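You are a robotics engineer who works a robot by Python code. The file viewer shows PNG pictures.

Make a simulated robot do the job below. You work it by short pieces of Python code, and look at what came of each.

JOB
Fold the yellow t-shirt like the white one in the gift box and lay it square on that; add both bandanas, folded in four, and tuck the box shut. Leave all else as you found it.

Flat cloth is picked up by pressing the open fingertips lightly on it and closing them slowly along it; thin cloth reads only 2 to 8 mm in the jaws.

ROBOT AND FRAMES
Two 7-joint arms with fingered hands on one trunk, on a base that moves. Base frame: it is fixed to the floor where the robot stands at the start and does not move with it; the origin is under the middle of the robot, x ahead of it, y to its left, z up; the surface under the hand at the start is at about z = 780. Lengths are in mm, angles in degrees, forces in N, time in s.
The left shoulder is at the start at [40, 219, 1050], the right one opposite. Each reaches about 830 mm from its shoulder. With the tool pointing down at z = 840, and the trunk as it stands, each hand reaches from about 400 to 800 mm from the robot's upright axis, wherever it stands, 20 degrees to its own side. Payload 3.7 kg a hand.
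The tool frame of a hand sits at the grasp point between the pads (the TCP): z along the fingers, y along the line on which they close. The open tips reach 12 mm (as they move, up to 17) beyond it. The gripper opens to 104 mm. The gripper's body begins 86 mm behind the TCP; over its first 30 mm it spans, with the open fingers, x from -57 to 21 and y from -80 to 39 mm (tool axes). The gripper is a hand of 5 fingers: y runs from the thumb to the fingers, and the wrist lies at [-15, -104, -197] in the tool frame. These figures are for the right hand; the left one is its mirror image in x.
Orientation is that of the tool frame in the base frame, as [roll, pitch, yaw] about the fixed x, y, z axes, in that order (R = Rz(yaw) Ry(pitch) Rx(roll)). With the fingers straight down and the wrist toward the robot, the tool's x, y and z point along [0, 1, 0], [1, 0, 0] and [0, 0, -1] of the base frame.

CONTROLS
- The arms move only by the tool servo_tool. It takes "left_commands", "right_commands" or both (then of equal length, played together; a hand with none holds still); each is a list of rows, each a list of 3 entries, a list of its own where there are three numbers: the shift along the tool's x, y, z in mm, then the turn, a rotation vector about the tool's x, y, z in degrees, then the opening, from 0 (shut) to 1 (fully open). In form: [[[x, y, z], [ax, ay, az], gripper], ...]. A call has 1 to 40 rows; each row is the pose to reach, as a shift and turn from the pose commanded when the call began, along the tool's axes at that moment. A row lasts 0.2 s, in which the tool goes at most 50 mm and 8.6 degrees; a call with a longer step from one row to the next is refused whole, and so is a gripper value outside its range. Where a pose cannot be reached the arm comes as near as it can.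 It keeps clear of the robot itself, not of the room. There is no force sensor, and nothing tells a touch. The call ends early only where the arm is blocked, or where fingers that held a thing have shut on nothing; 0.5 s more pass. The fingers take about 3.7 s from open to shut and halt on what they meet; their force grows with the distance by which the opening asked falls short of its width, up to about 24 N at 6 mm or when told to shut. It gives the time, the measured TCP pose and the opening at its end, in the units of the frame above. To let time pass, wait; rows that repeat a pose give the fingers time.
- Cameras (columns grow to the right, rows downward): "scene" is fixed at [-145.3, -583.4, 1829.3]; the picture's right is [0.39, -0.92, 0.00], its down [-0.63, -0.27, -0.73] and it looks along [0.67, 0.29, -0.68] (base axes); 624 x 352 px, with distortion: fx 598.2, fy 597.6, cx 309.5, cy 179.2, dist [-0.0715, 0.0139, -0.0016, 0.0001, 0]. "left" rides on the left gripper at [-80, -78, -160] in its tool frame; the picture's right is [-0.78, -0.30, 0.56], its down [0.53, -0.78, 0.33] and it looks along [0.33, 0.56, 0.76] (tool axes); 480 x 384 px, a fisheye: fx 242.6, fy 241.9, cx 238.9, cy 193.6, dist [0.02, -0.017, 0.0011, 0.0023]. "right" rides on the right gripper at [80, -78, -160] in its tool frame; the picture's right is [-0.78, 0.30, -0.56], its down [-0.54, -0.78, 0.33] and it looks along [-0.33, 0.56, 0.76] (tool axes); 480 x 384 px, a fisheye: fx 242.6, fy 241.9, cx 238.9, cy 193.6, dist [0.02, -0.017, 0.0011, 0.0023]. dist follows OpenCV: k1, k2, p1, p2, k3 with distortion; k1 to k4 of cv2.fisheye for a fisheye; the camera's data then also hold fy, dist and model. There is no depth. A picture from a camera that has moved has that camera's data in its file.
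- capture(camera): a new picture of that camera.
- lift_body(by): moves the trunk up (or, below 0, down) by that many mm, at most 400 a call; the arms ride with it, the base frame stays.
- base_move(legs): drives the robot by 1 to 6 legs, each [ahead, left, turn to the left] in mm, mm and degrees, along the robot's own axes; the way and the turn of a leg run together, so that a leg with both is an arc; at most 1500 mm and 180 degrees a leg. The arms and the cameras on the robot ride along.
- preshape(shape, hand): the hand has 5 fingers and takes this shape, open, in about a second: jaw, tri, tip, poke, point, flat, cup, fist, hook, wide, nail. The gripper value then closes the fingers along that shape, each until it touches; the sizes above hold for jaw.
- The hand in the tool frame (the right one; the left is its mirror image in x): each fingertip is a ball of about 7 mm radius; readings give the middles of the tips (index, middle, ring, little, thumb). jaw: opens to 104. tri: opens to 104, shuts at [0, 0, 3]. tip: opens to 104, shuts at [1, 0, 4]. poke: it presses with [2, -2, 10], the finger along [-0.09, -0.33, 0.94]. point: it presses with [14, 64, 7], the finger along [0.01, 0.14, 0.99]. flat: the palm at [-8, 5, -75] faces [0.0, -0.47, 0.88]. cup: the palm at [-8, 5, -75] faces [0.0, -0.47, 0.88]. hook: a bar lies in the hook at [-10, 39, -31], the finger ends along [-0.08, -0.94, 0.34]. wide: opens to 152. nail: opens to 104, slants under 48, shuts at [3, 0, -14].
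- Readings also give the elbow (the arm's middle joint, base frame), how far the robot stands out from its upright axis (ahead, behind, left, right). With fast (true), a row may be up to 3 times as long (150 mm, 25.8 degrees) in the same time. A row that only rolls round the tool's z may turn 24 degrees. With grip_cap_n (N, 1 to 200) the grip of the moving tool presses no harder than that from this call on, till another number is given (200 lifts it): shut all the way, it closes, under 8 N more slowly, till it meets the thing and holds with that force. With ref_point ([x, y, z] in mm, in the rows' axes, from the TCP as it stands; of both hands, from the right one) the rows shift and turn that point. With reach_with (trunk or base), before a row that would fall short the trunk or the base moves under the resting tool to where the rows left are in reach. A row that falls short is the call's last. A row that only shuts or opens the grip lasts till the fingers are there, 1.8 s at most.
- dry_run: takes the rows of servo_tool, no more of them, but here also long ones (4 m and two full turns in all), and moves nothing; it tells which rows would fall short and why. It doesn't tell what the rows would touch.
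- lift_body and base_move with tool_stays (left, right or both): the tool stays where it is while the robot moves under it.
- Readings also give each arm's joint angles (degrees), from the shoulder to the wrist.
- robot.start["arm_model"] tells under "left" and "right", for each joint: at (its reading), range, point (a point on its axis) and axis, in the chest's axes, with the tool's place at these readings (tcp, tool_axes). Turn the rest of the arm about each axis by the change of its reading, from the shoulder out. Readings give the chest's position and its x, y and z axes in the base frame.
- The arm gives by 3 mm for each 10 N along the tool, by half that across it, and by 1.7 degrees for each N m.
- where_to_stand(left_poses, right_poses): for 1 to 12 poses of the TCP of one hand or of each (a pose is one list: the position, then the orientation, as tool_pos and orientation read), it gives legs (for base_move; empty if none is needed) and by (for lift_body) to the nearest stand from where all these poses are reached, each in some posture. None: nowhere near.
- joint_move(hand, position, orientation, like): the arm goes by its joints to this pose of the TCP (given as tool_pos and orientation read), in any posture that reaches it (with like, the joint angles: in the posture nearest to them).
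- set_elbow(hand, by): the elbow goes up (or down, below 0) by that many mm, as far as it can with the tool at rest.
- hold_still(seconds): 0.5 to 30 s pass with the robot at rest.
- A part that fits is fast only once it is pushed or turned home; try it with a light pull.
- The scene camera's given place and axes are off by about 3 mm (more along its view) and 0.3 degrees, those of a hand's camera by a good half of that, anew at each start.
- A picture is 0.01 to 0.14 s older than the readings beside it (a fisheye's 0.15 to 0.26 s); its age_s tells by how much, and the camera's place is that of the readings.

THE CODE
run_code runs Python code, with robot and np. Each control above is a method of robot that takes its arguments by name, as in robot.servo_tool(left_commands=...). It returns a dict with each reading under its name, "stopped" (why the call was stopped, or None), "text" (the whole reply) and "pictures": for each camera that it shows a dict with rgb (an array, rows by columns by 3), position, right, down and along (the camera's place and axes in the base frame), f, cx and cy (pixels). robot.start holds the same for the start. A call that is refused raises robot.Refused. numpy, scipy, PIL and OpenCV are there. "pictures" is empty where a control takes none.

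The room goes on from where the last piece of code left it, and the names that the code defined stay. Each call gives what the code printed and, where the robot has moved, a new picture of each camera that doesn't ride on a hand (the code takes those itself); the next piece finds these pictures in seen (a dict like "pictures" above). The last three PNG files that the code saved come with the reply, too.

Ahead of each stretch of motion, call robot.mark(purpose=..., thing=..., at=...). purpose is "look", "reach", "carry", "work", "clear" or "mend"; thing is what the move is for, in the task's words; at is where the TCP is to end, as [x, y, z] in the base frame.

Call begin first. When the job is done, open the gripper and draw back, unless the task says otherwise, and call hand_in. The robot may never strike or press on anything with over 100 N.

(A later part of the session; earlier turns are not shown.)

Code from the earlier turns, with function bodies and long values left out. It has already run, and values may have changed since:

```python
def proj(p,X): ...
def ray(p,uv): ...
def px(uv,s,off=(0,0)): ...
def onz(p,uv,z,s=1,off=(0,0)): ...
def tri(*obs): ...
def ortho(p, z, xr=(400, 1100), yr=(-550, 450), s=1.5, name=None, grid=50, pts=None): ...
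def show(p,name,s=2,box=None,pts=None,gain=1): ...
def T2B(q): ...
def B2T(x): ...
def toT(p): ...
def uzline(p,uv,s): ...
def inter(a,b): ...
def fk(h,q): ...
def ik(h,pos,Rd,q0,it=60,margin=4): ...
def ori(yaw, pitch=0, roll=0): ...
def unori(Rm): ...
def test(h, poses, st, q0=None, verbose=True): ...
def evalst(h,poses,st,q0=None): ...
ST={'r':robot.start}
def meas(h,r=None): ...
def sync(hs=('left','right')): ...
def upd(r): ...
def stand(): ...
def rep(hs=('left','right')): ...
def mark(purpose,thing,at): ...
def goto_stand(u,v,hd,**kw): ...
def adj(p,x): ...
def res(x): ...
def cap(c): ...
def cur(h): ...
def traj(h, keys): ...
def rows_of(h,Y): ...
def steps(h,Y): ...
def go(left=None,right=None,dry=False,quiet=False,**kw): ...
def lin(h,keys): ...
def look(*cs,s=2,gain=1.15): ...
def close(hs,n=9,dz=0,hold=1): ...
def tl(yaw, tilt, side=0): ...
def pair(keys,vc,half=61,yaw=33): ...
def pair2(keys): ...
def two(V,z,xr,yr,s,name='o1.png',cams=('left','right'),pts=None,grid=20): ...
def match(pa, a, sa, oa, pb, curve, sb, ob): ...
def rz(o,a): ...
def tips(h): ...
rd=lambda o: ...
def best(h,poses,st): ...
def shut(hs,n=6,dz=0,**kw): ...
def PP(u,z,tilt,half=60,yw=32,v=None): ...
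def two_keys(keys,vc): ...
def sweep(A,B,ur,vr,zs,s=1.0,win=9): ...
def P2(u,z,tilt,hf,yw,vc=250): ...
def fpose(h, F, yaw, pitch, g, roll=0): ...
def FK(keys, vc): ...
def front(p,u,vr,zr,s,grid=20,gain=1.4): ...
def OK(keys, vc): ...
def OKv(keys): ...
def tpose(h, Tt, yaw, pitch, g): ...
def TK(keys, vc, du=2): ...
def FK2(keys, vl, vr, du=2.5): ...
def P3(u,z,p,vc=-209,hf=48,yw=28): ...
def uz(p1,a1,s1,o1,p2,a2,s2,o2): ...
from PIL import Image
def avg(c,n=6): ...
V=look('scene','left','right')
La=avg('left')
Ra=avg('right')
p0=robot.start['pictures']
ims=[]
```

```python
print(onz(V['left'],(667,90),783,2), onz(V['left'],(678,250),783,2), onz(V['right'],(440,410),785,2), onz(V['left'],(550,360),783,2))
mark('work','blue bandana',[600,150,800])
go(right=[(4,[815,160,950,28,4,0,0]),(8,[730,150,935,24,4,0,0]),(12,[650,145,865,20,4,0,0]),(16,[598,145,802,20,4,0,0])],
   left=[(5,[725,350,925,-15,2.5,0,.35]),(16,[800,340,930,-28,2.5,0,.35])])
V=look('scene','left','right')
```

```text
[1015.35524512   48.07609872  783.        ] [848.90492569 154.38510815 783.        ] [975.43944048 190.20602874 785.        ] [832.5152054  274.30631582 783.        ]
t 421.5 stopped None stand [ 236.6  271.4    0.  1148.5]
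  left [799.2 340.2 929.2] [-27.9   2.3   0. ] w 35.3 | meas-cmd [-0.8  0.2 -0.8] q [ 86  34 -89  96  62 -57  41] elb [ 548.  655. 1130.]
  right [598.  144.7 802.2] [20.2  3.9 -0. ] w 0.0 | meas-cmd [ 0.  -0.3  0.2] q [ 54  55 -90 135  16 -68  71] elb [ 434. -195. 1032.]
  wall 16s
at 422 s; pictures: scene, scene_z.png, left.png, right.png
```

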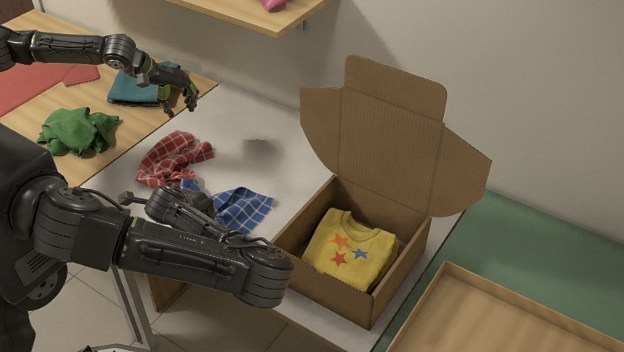

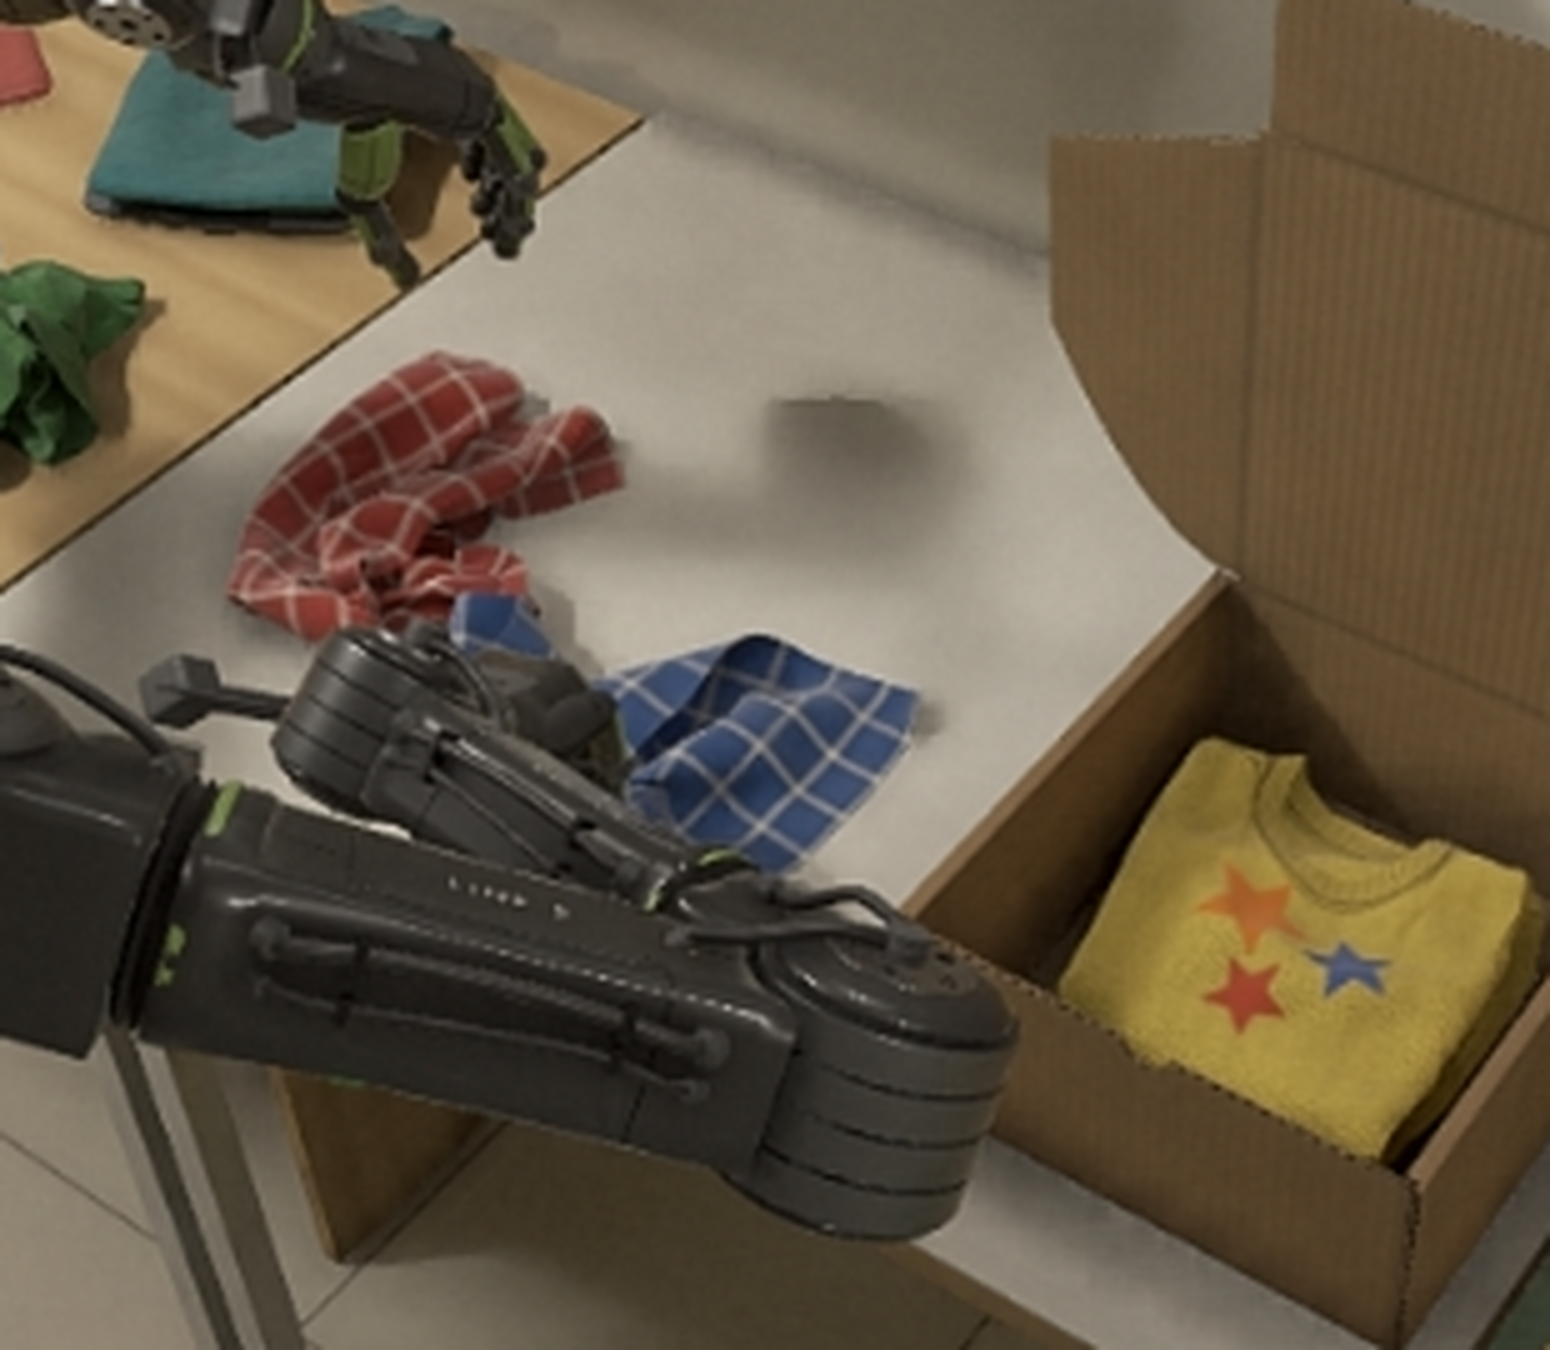

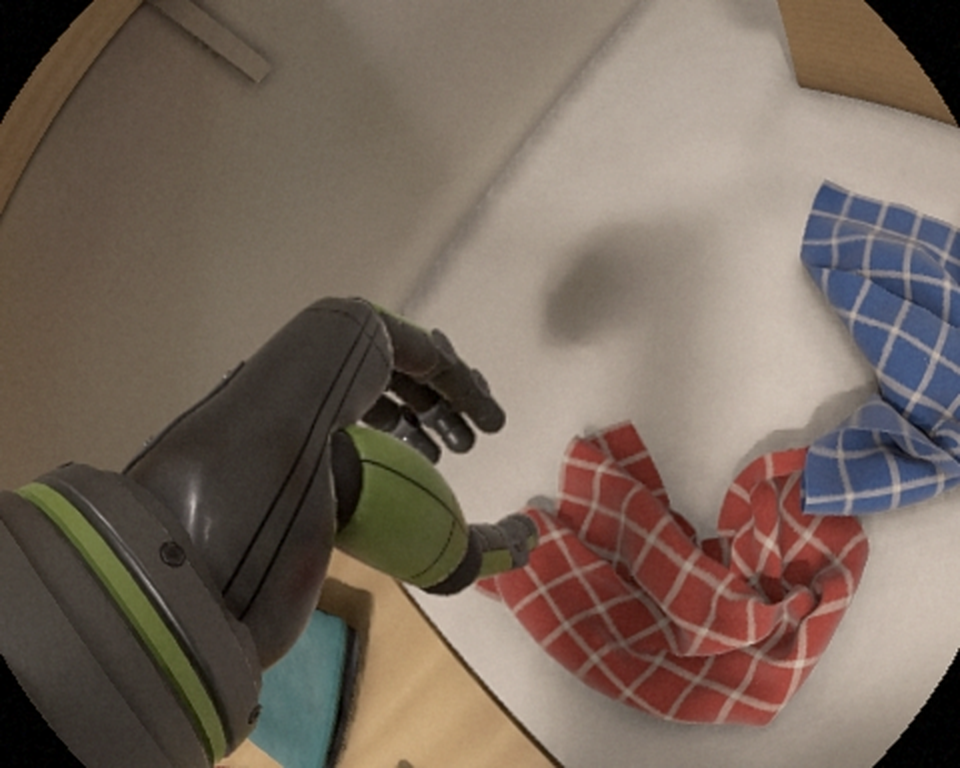

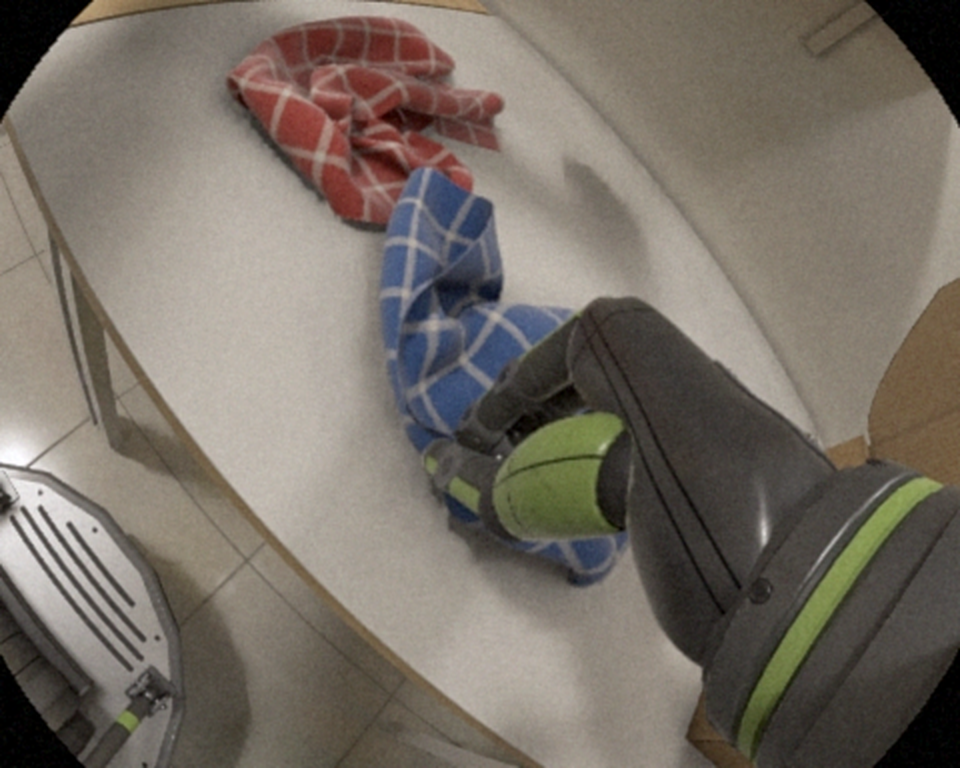

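```python
La=avg('left'); Ra=avg('right'); Sa=avg('scene')
VV={'left':La,'right':Ra,'scene':Sa}
two(VV,788,(540,900),(0,460),1.9,name='o1.png',cams=('left','scene'))
show(La,'a.png',s=8,box=(340,80,480,290),gain=1.6)
show(Ra,'b.png',s=8,box=(160,60,330,310),gain=1.6)
```

```text
at 422 s; pictures: o1.png, a.png, b.png
```

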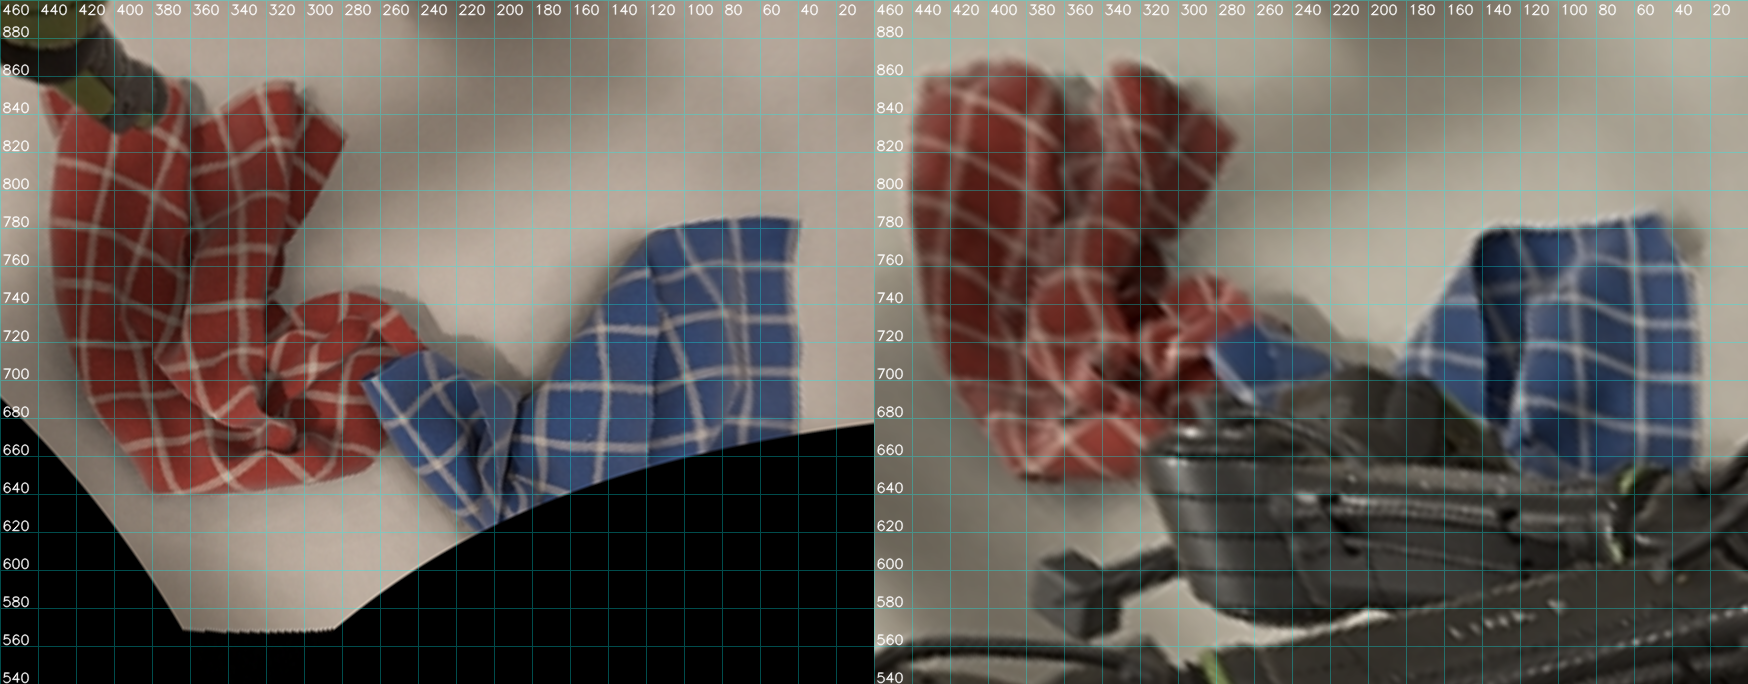

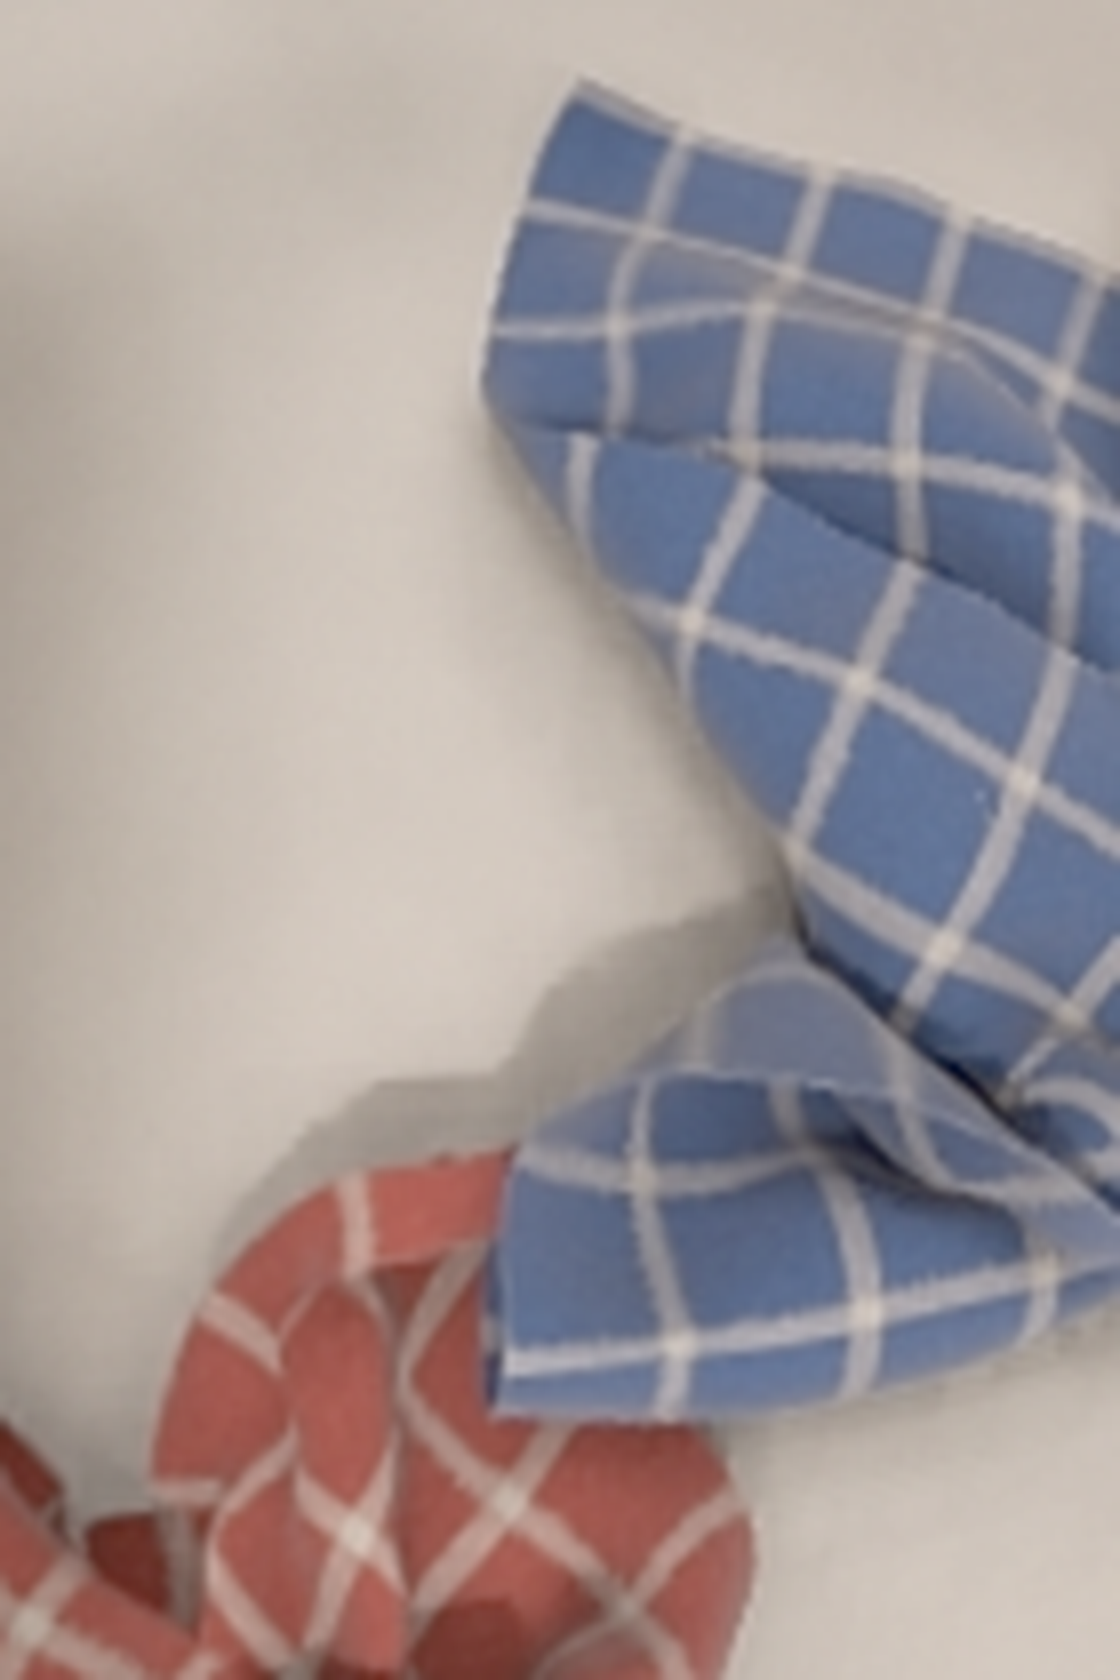

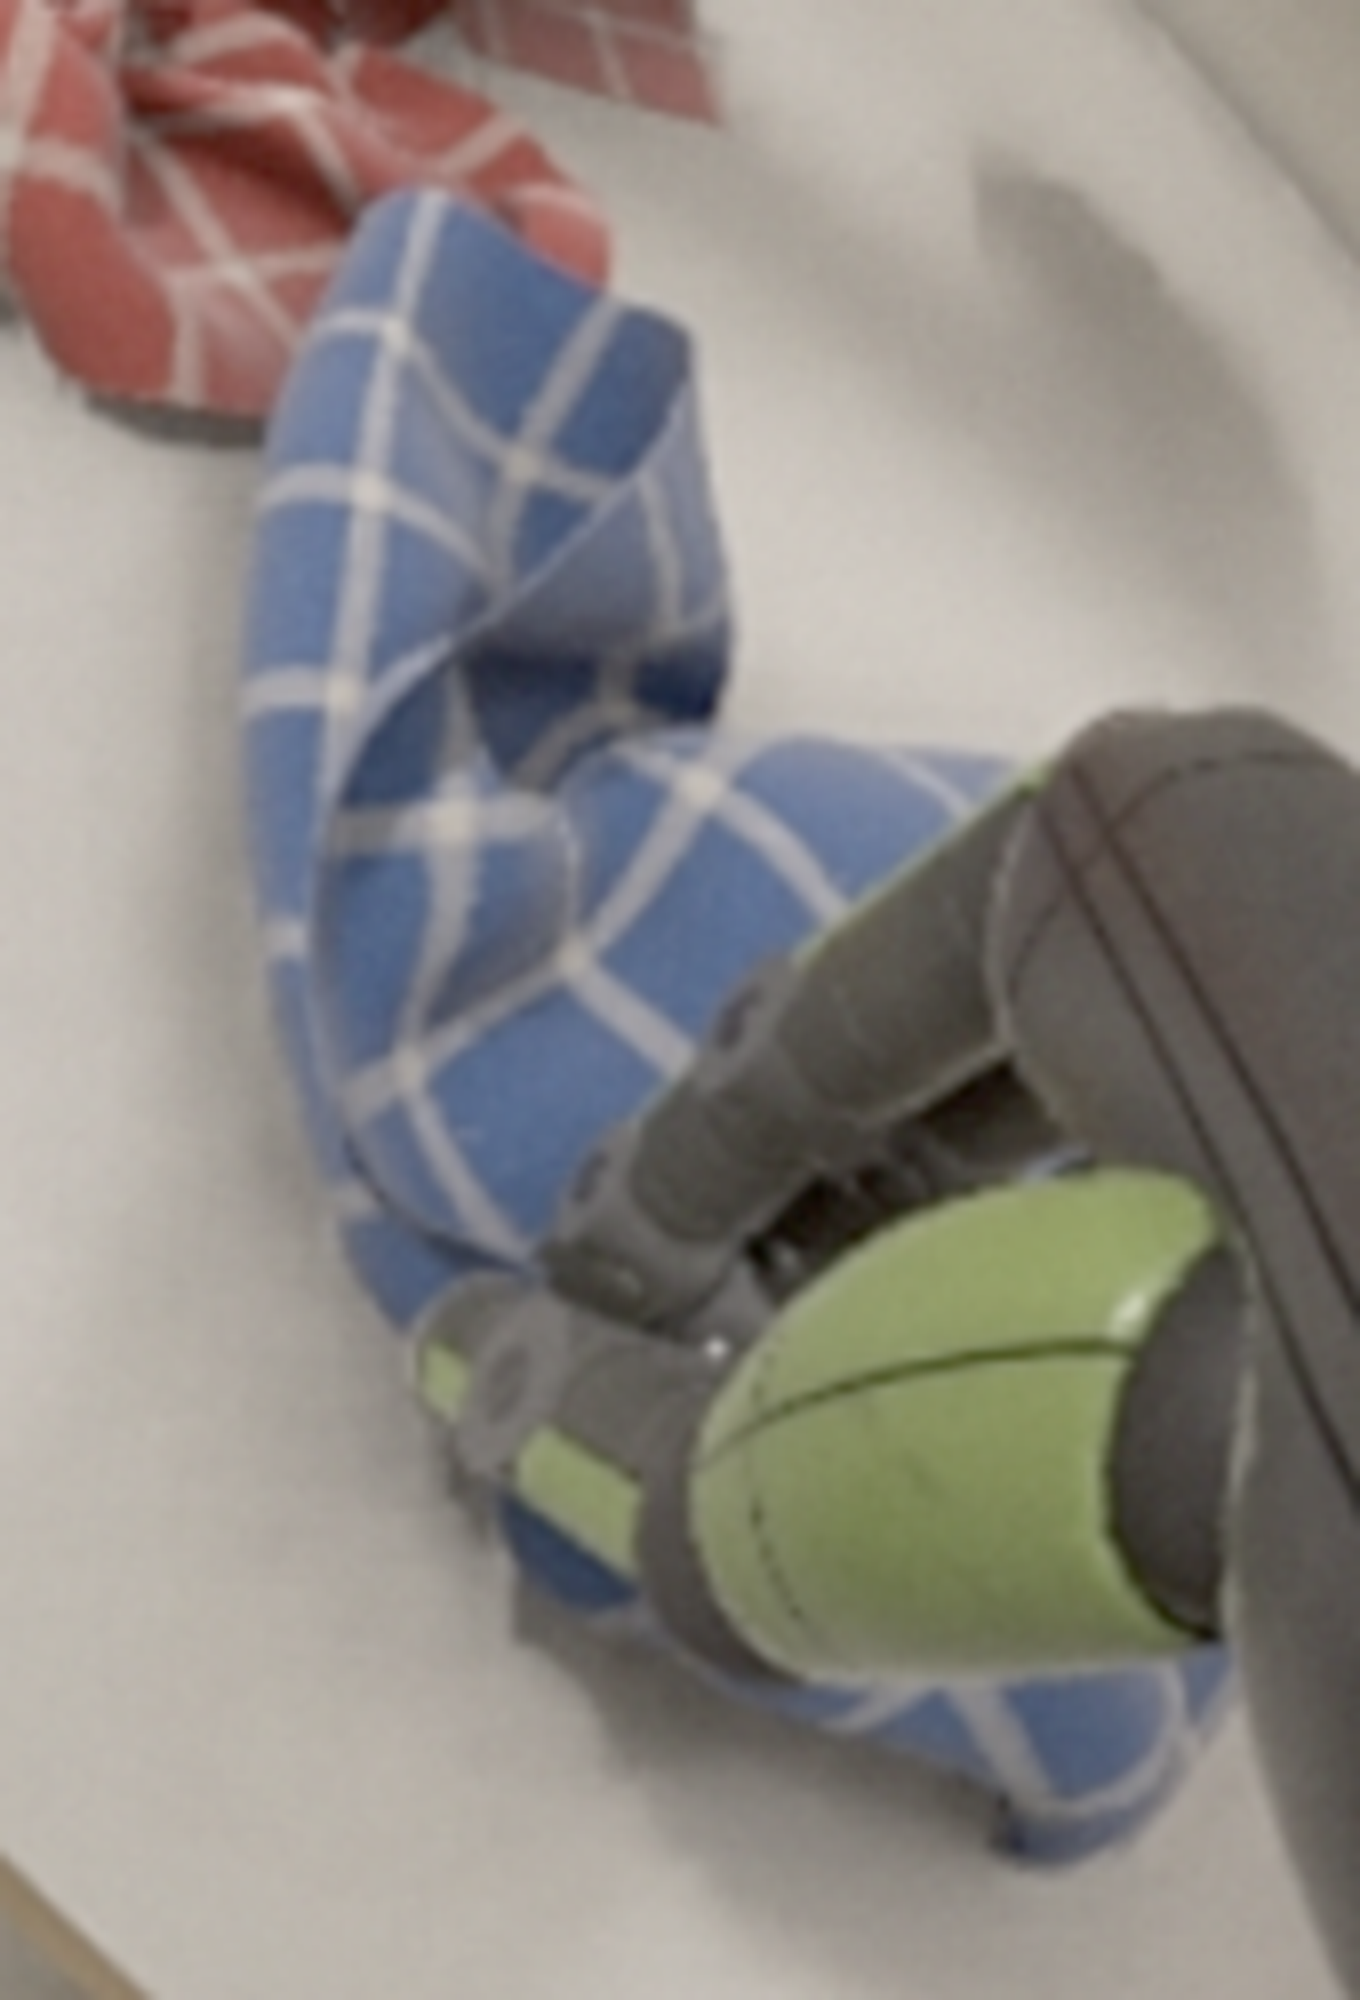

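```python
mark('reach','blue bandana',[751,58,822])
go(right=[(3,[598,145,803,20,4,0,.3]),(6,[605,140,850,17,4,0,.35]),(11,[700,85,865,6,3,0,.35]),(15,[750,58,824,0,3,0,.35])])
V=look('scene','left','right')
print(tips('right'))
two(V,784,(560,860),(-20,280),2.7,name='o1.png',grid=20,pts=[tuple(t[:2]) for t in tips('right')])
```

```text
t 426.0 stopped None stand [ 236.6  271.4    0.  1149.2]
  right [750.1  57.2 823.5] [ 0.1  2.9 -0. ] w 37.0 | meas-cmd [ 0.1 -0.8 -0.5] q [ 62  53 -80 110  34 -64  67] elb [ 457. -189. 1056.]
  wall 9s
[[775.10037132  62.80371757 820.85969942]
 [775.63428557  45.90462368 820.78512396]
 [776.16382662  30.00552369 824.71554451]
 [778.28588589  14.20920332 836.73690579]
 [724.08446837  57.1146694  820.07715432]]
at 426 s; pictures: scene, left.png, right.png, o1.png
```

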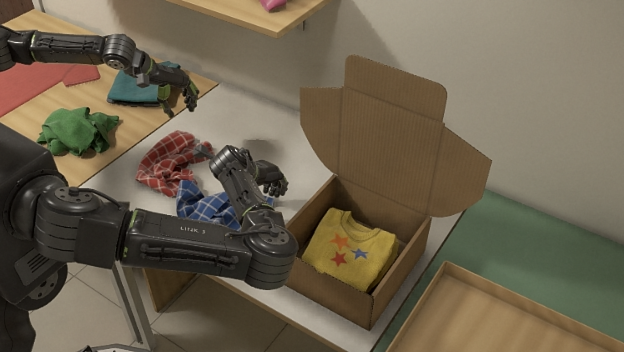

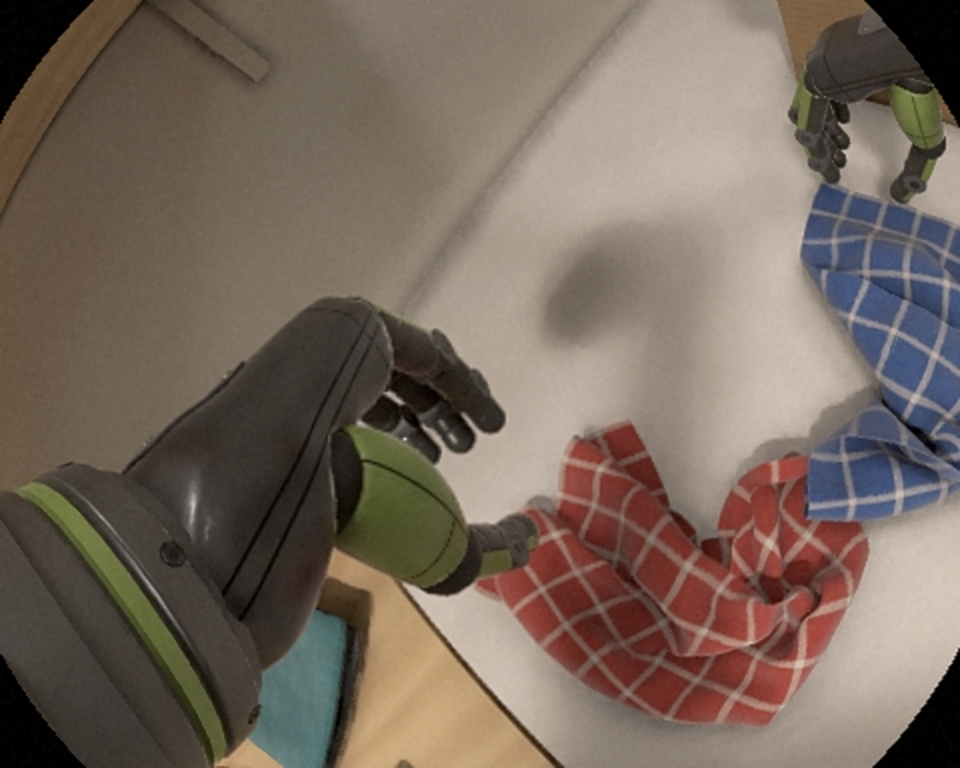

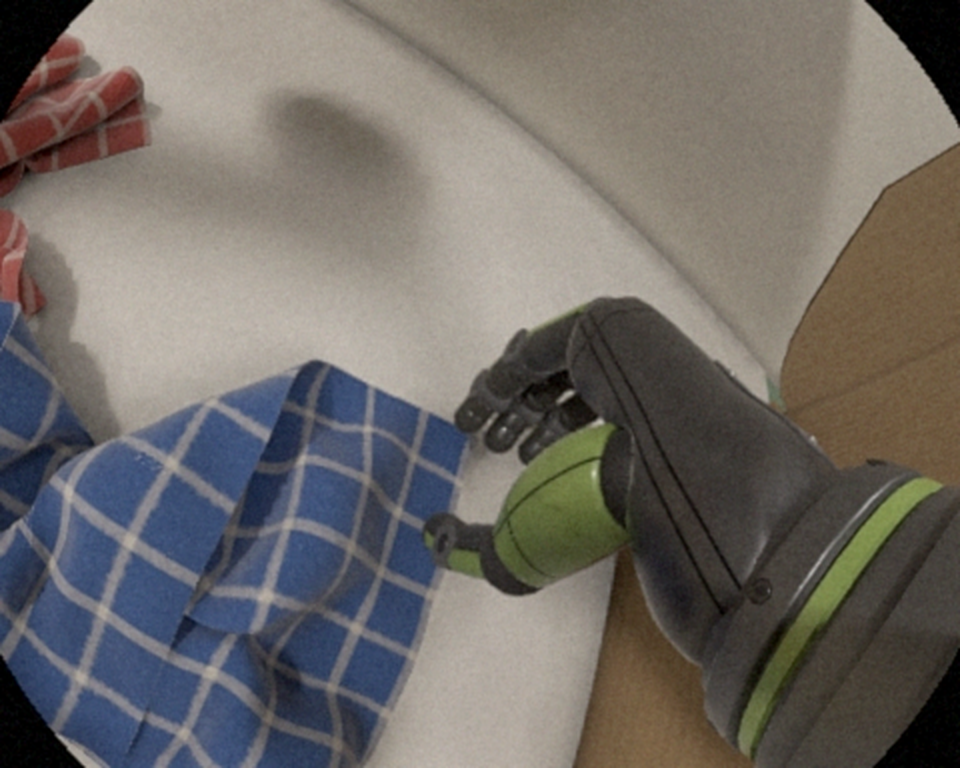

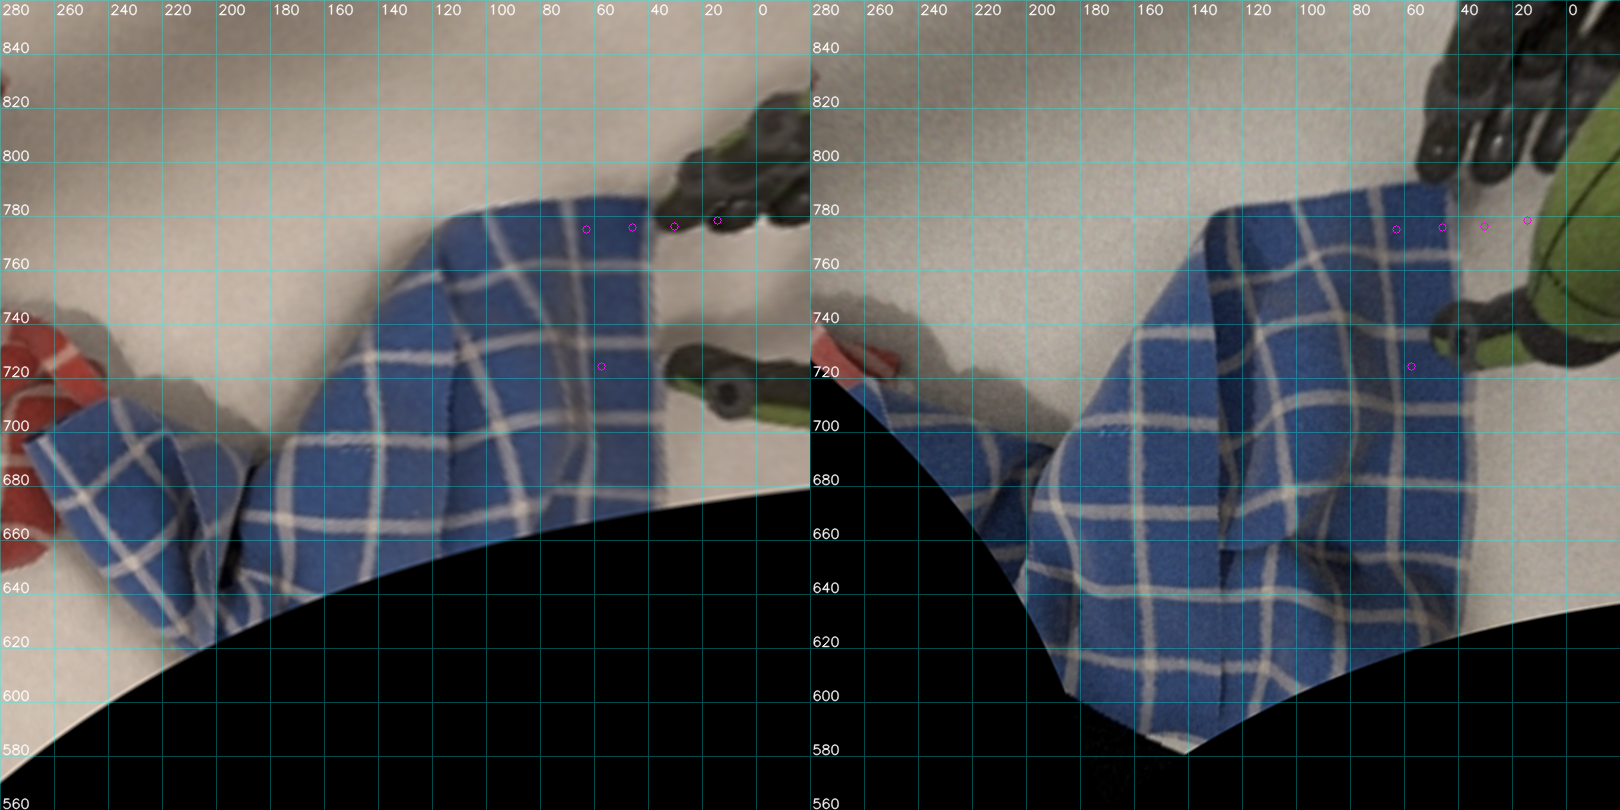

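```python
mark('reach','blue bandana',[650,275,885])
go(left=[(8,[650,275,885,-45,2.5,0,.35])])
La=avg('left'); Ra=avg('right'); Sa=avg('scene'); VV={'left':La,'right':Ra,'scene':Sa}
show(La,'left.png',s=3,gain=1.4)
two(VV,790,(520,820),(0,300),2.7,name='o1.png',grid=20)
```

```text
t 428.0 stopped None stand [ 236.6  271.4    0.  1148.8]
  left [648.9 274.8 883.7] [-45.1   2.6   0.1] w 35.3 | meas-cmd [-1.1 -0.2 -1.3] q [ 80  35 -94 121  48 -58  52] elb [ 543.  657. 1101.]
  wall 2s
at 428 s; pictures: scene, left.png, o1.png
```

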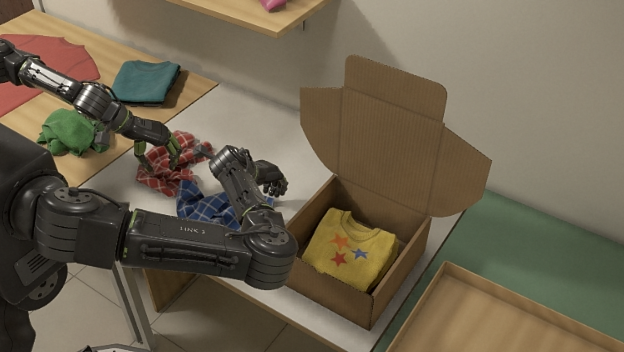

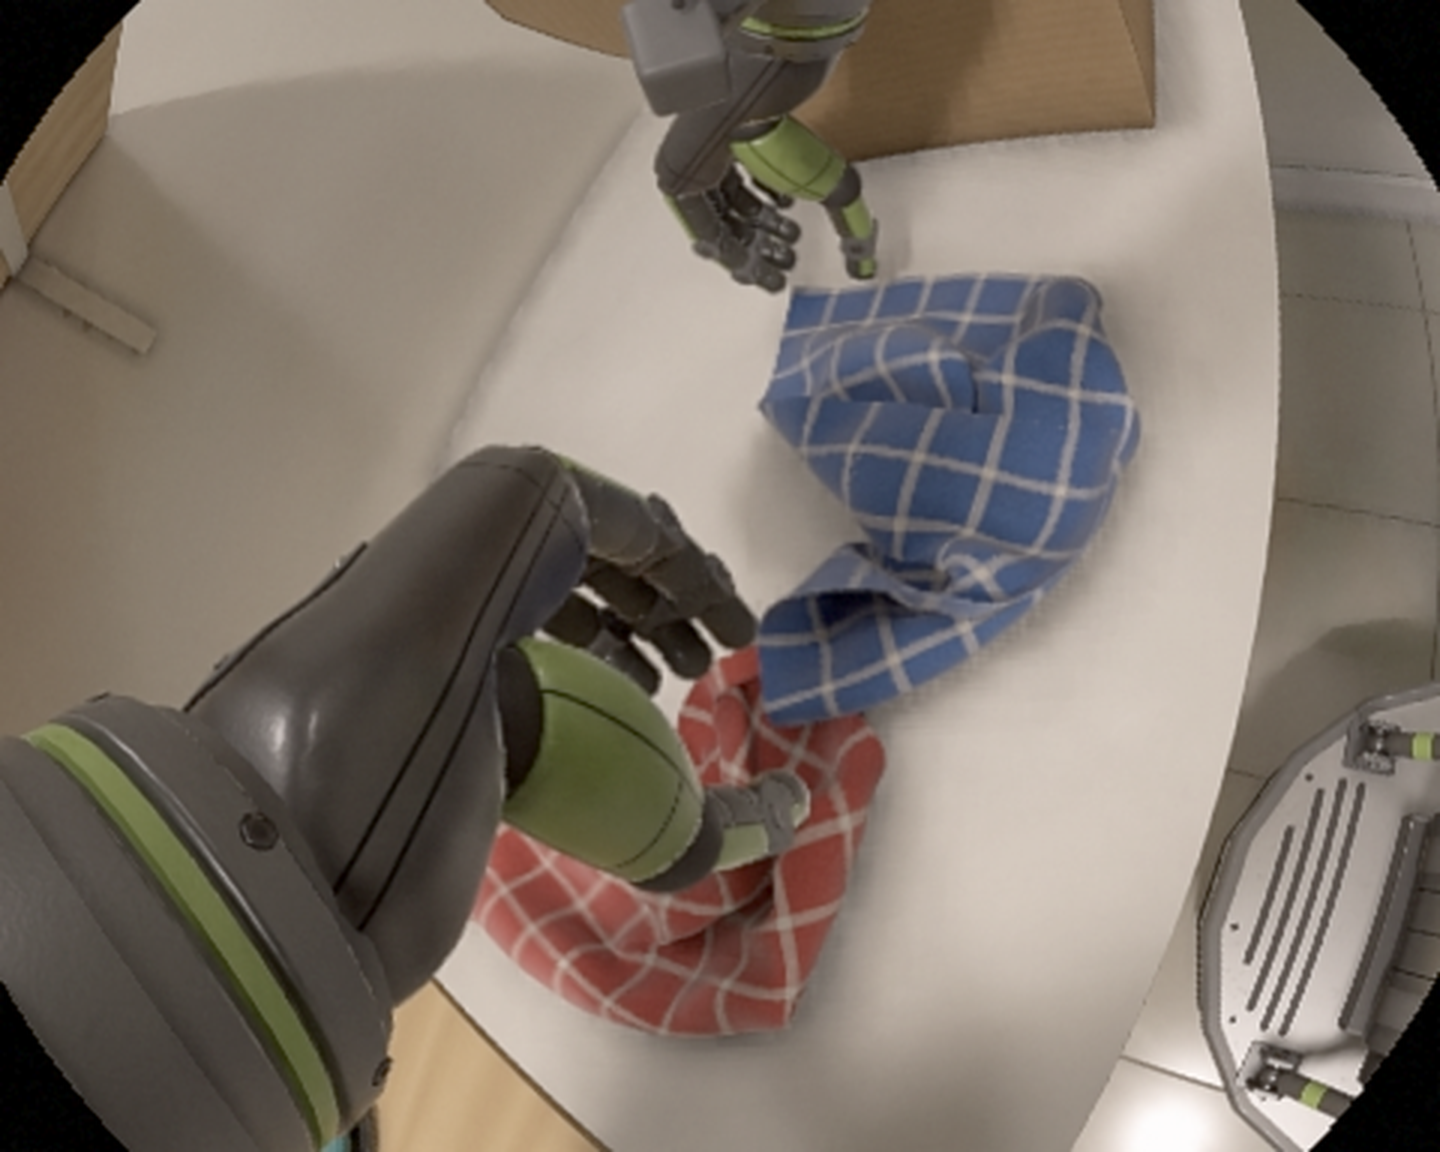

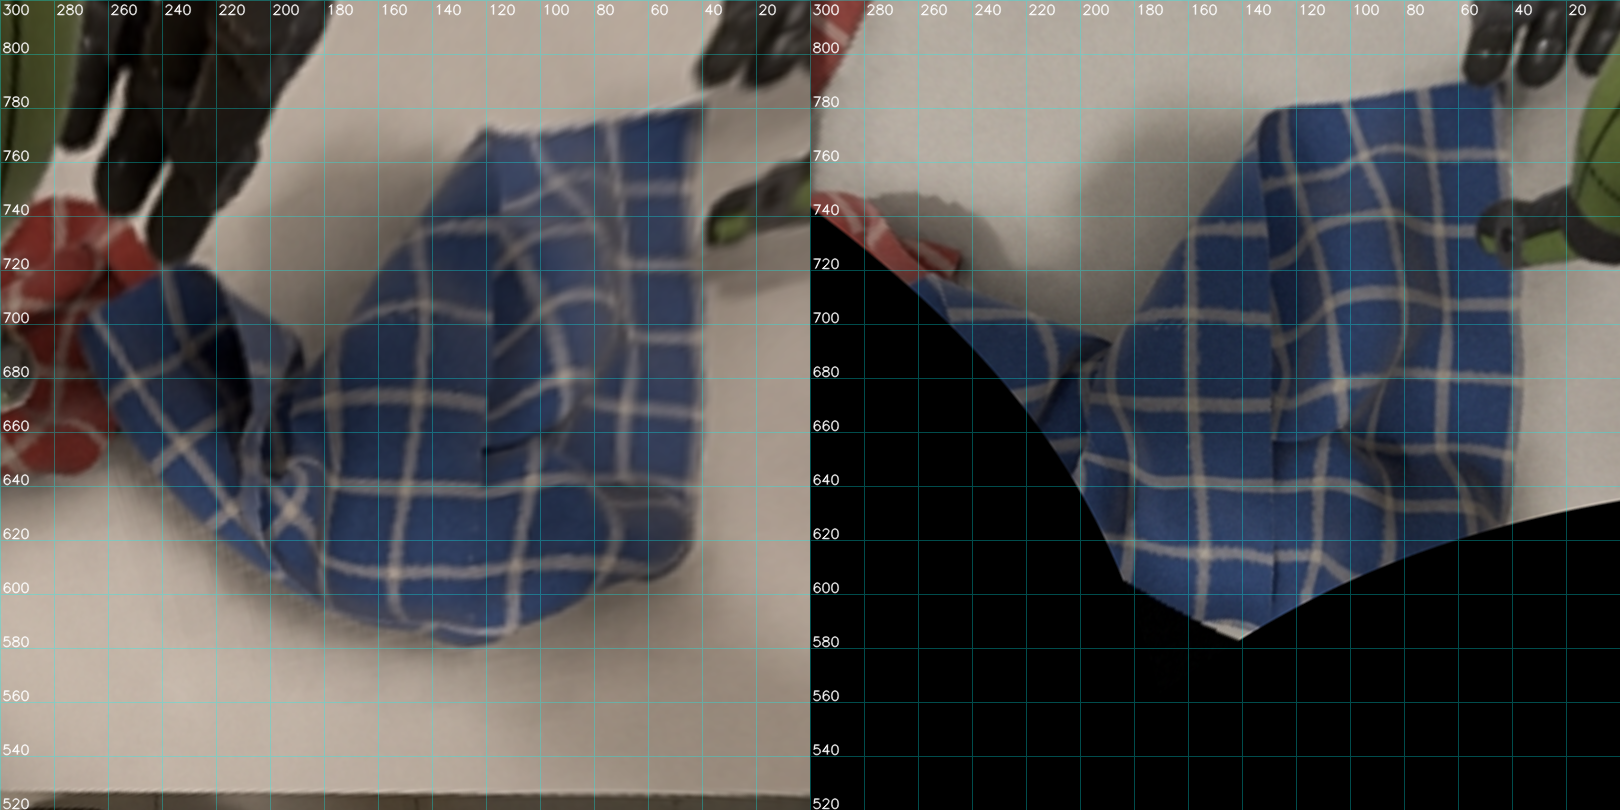

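```python
La=avg('left',12)
show(La,'a.png',s=11,box=(245,80,390,250),gain=1.8)
show(Sa,'b.png',s=14,box=(165,165,265,240),gain=1.8)
```

```text
at 428 s; pictures: a.png, b.png
```

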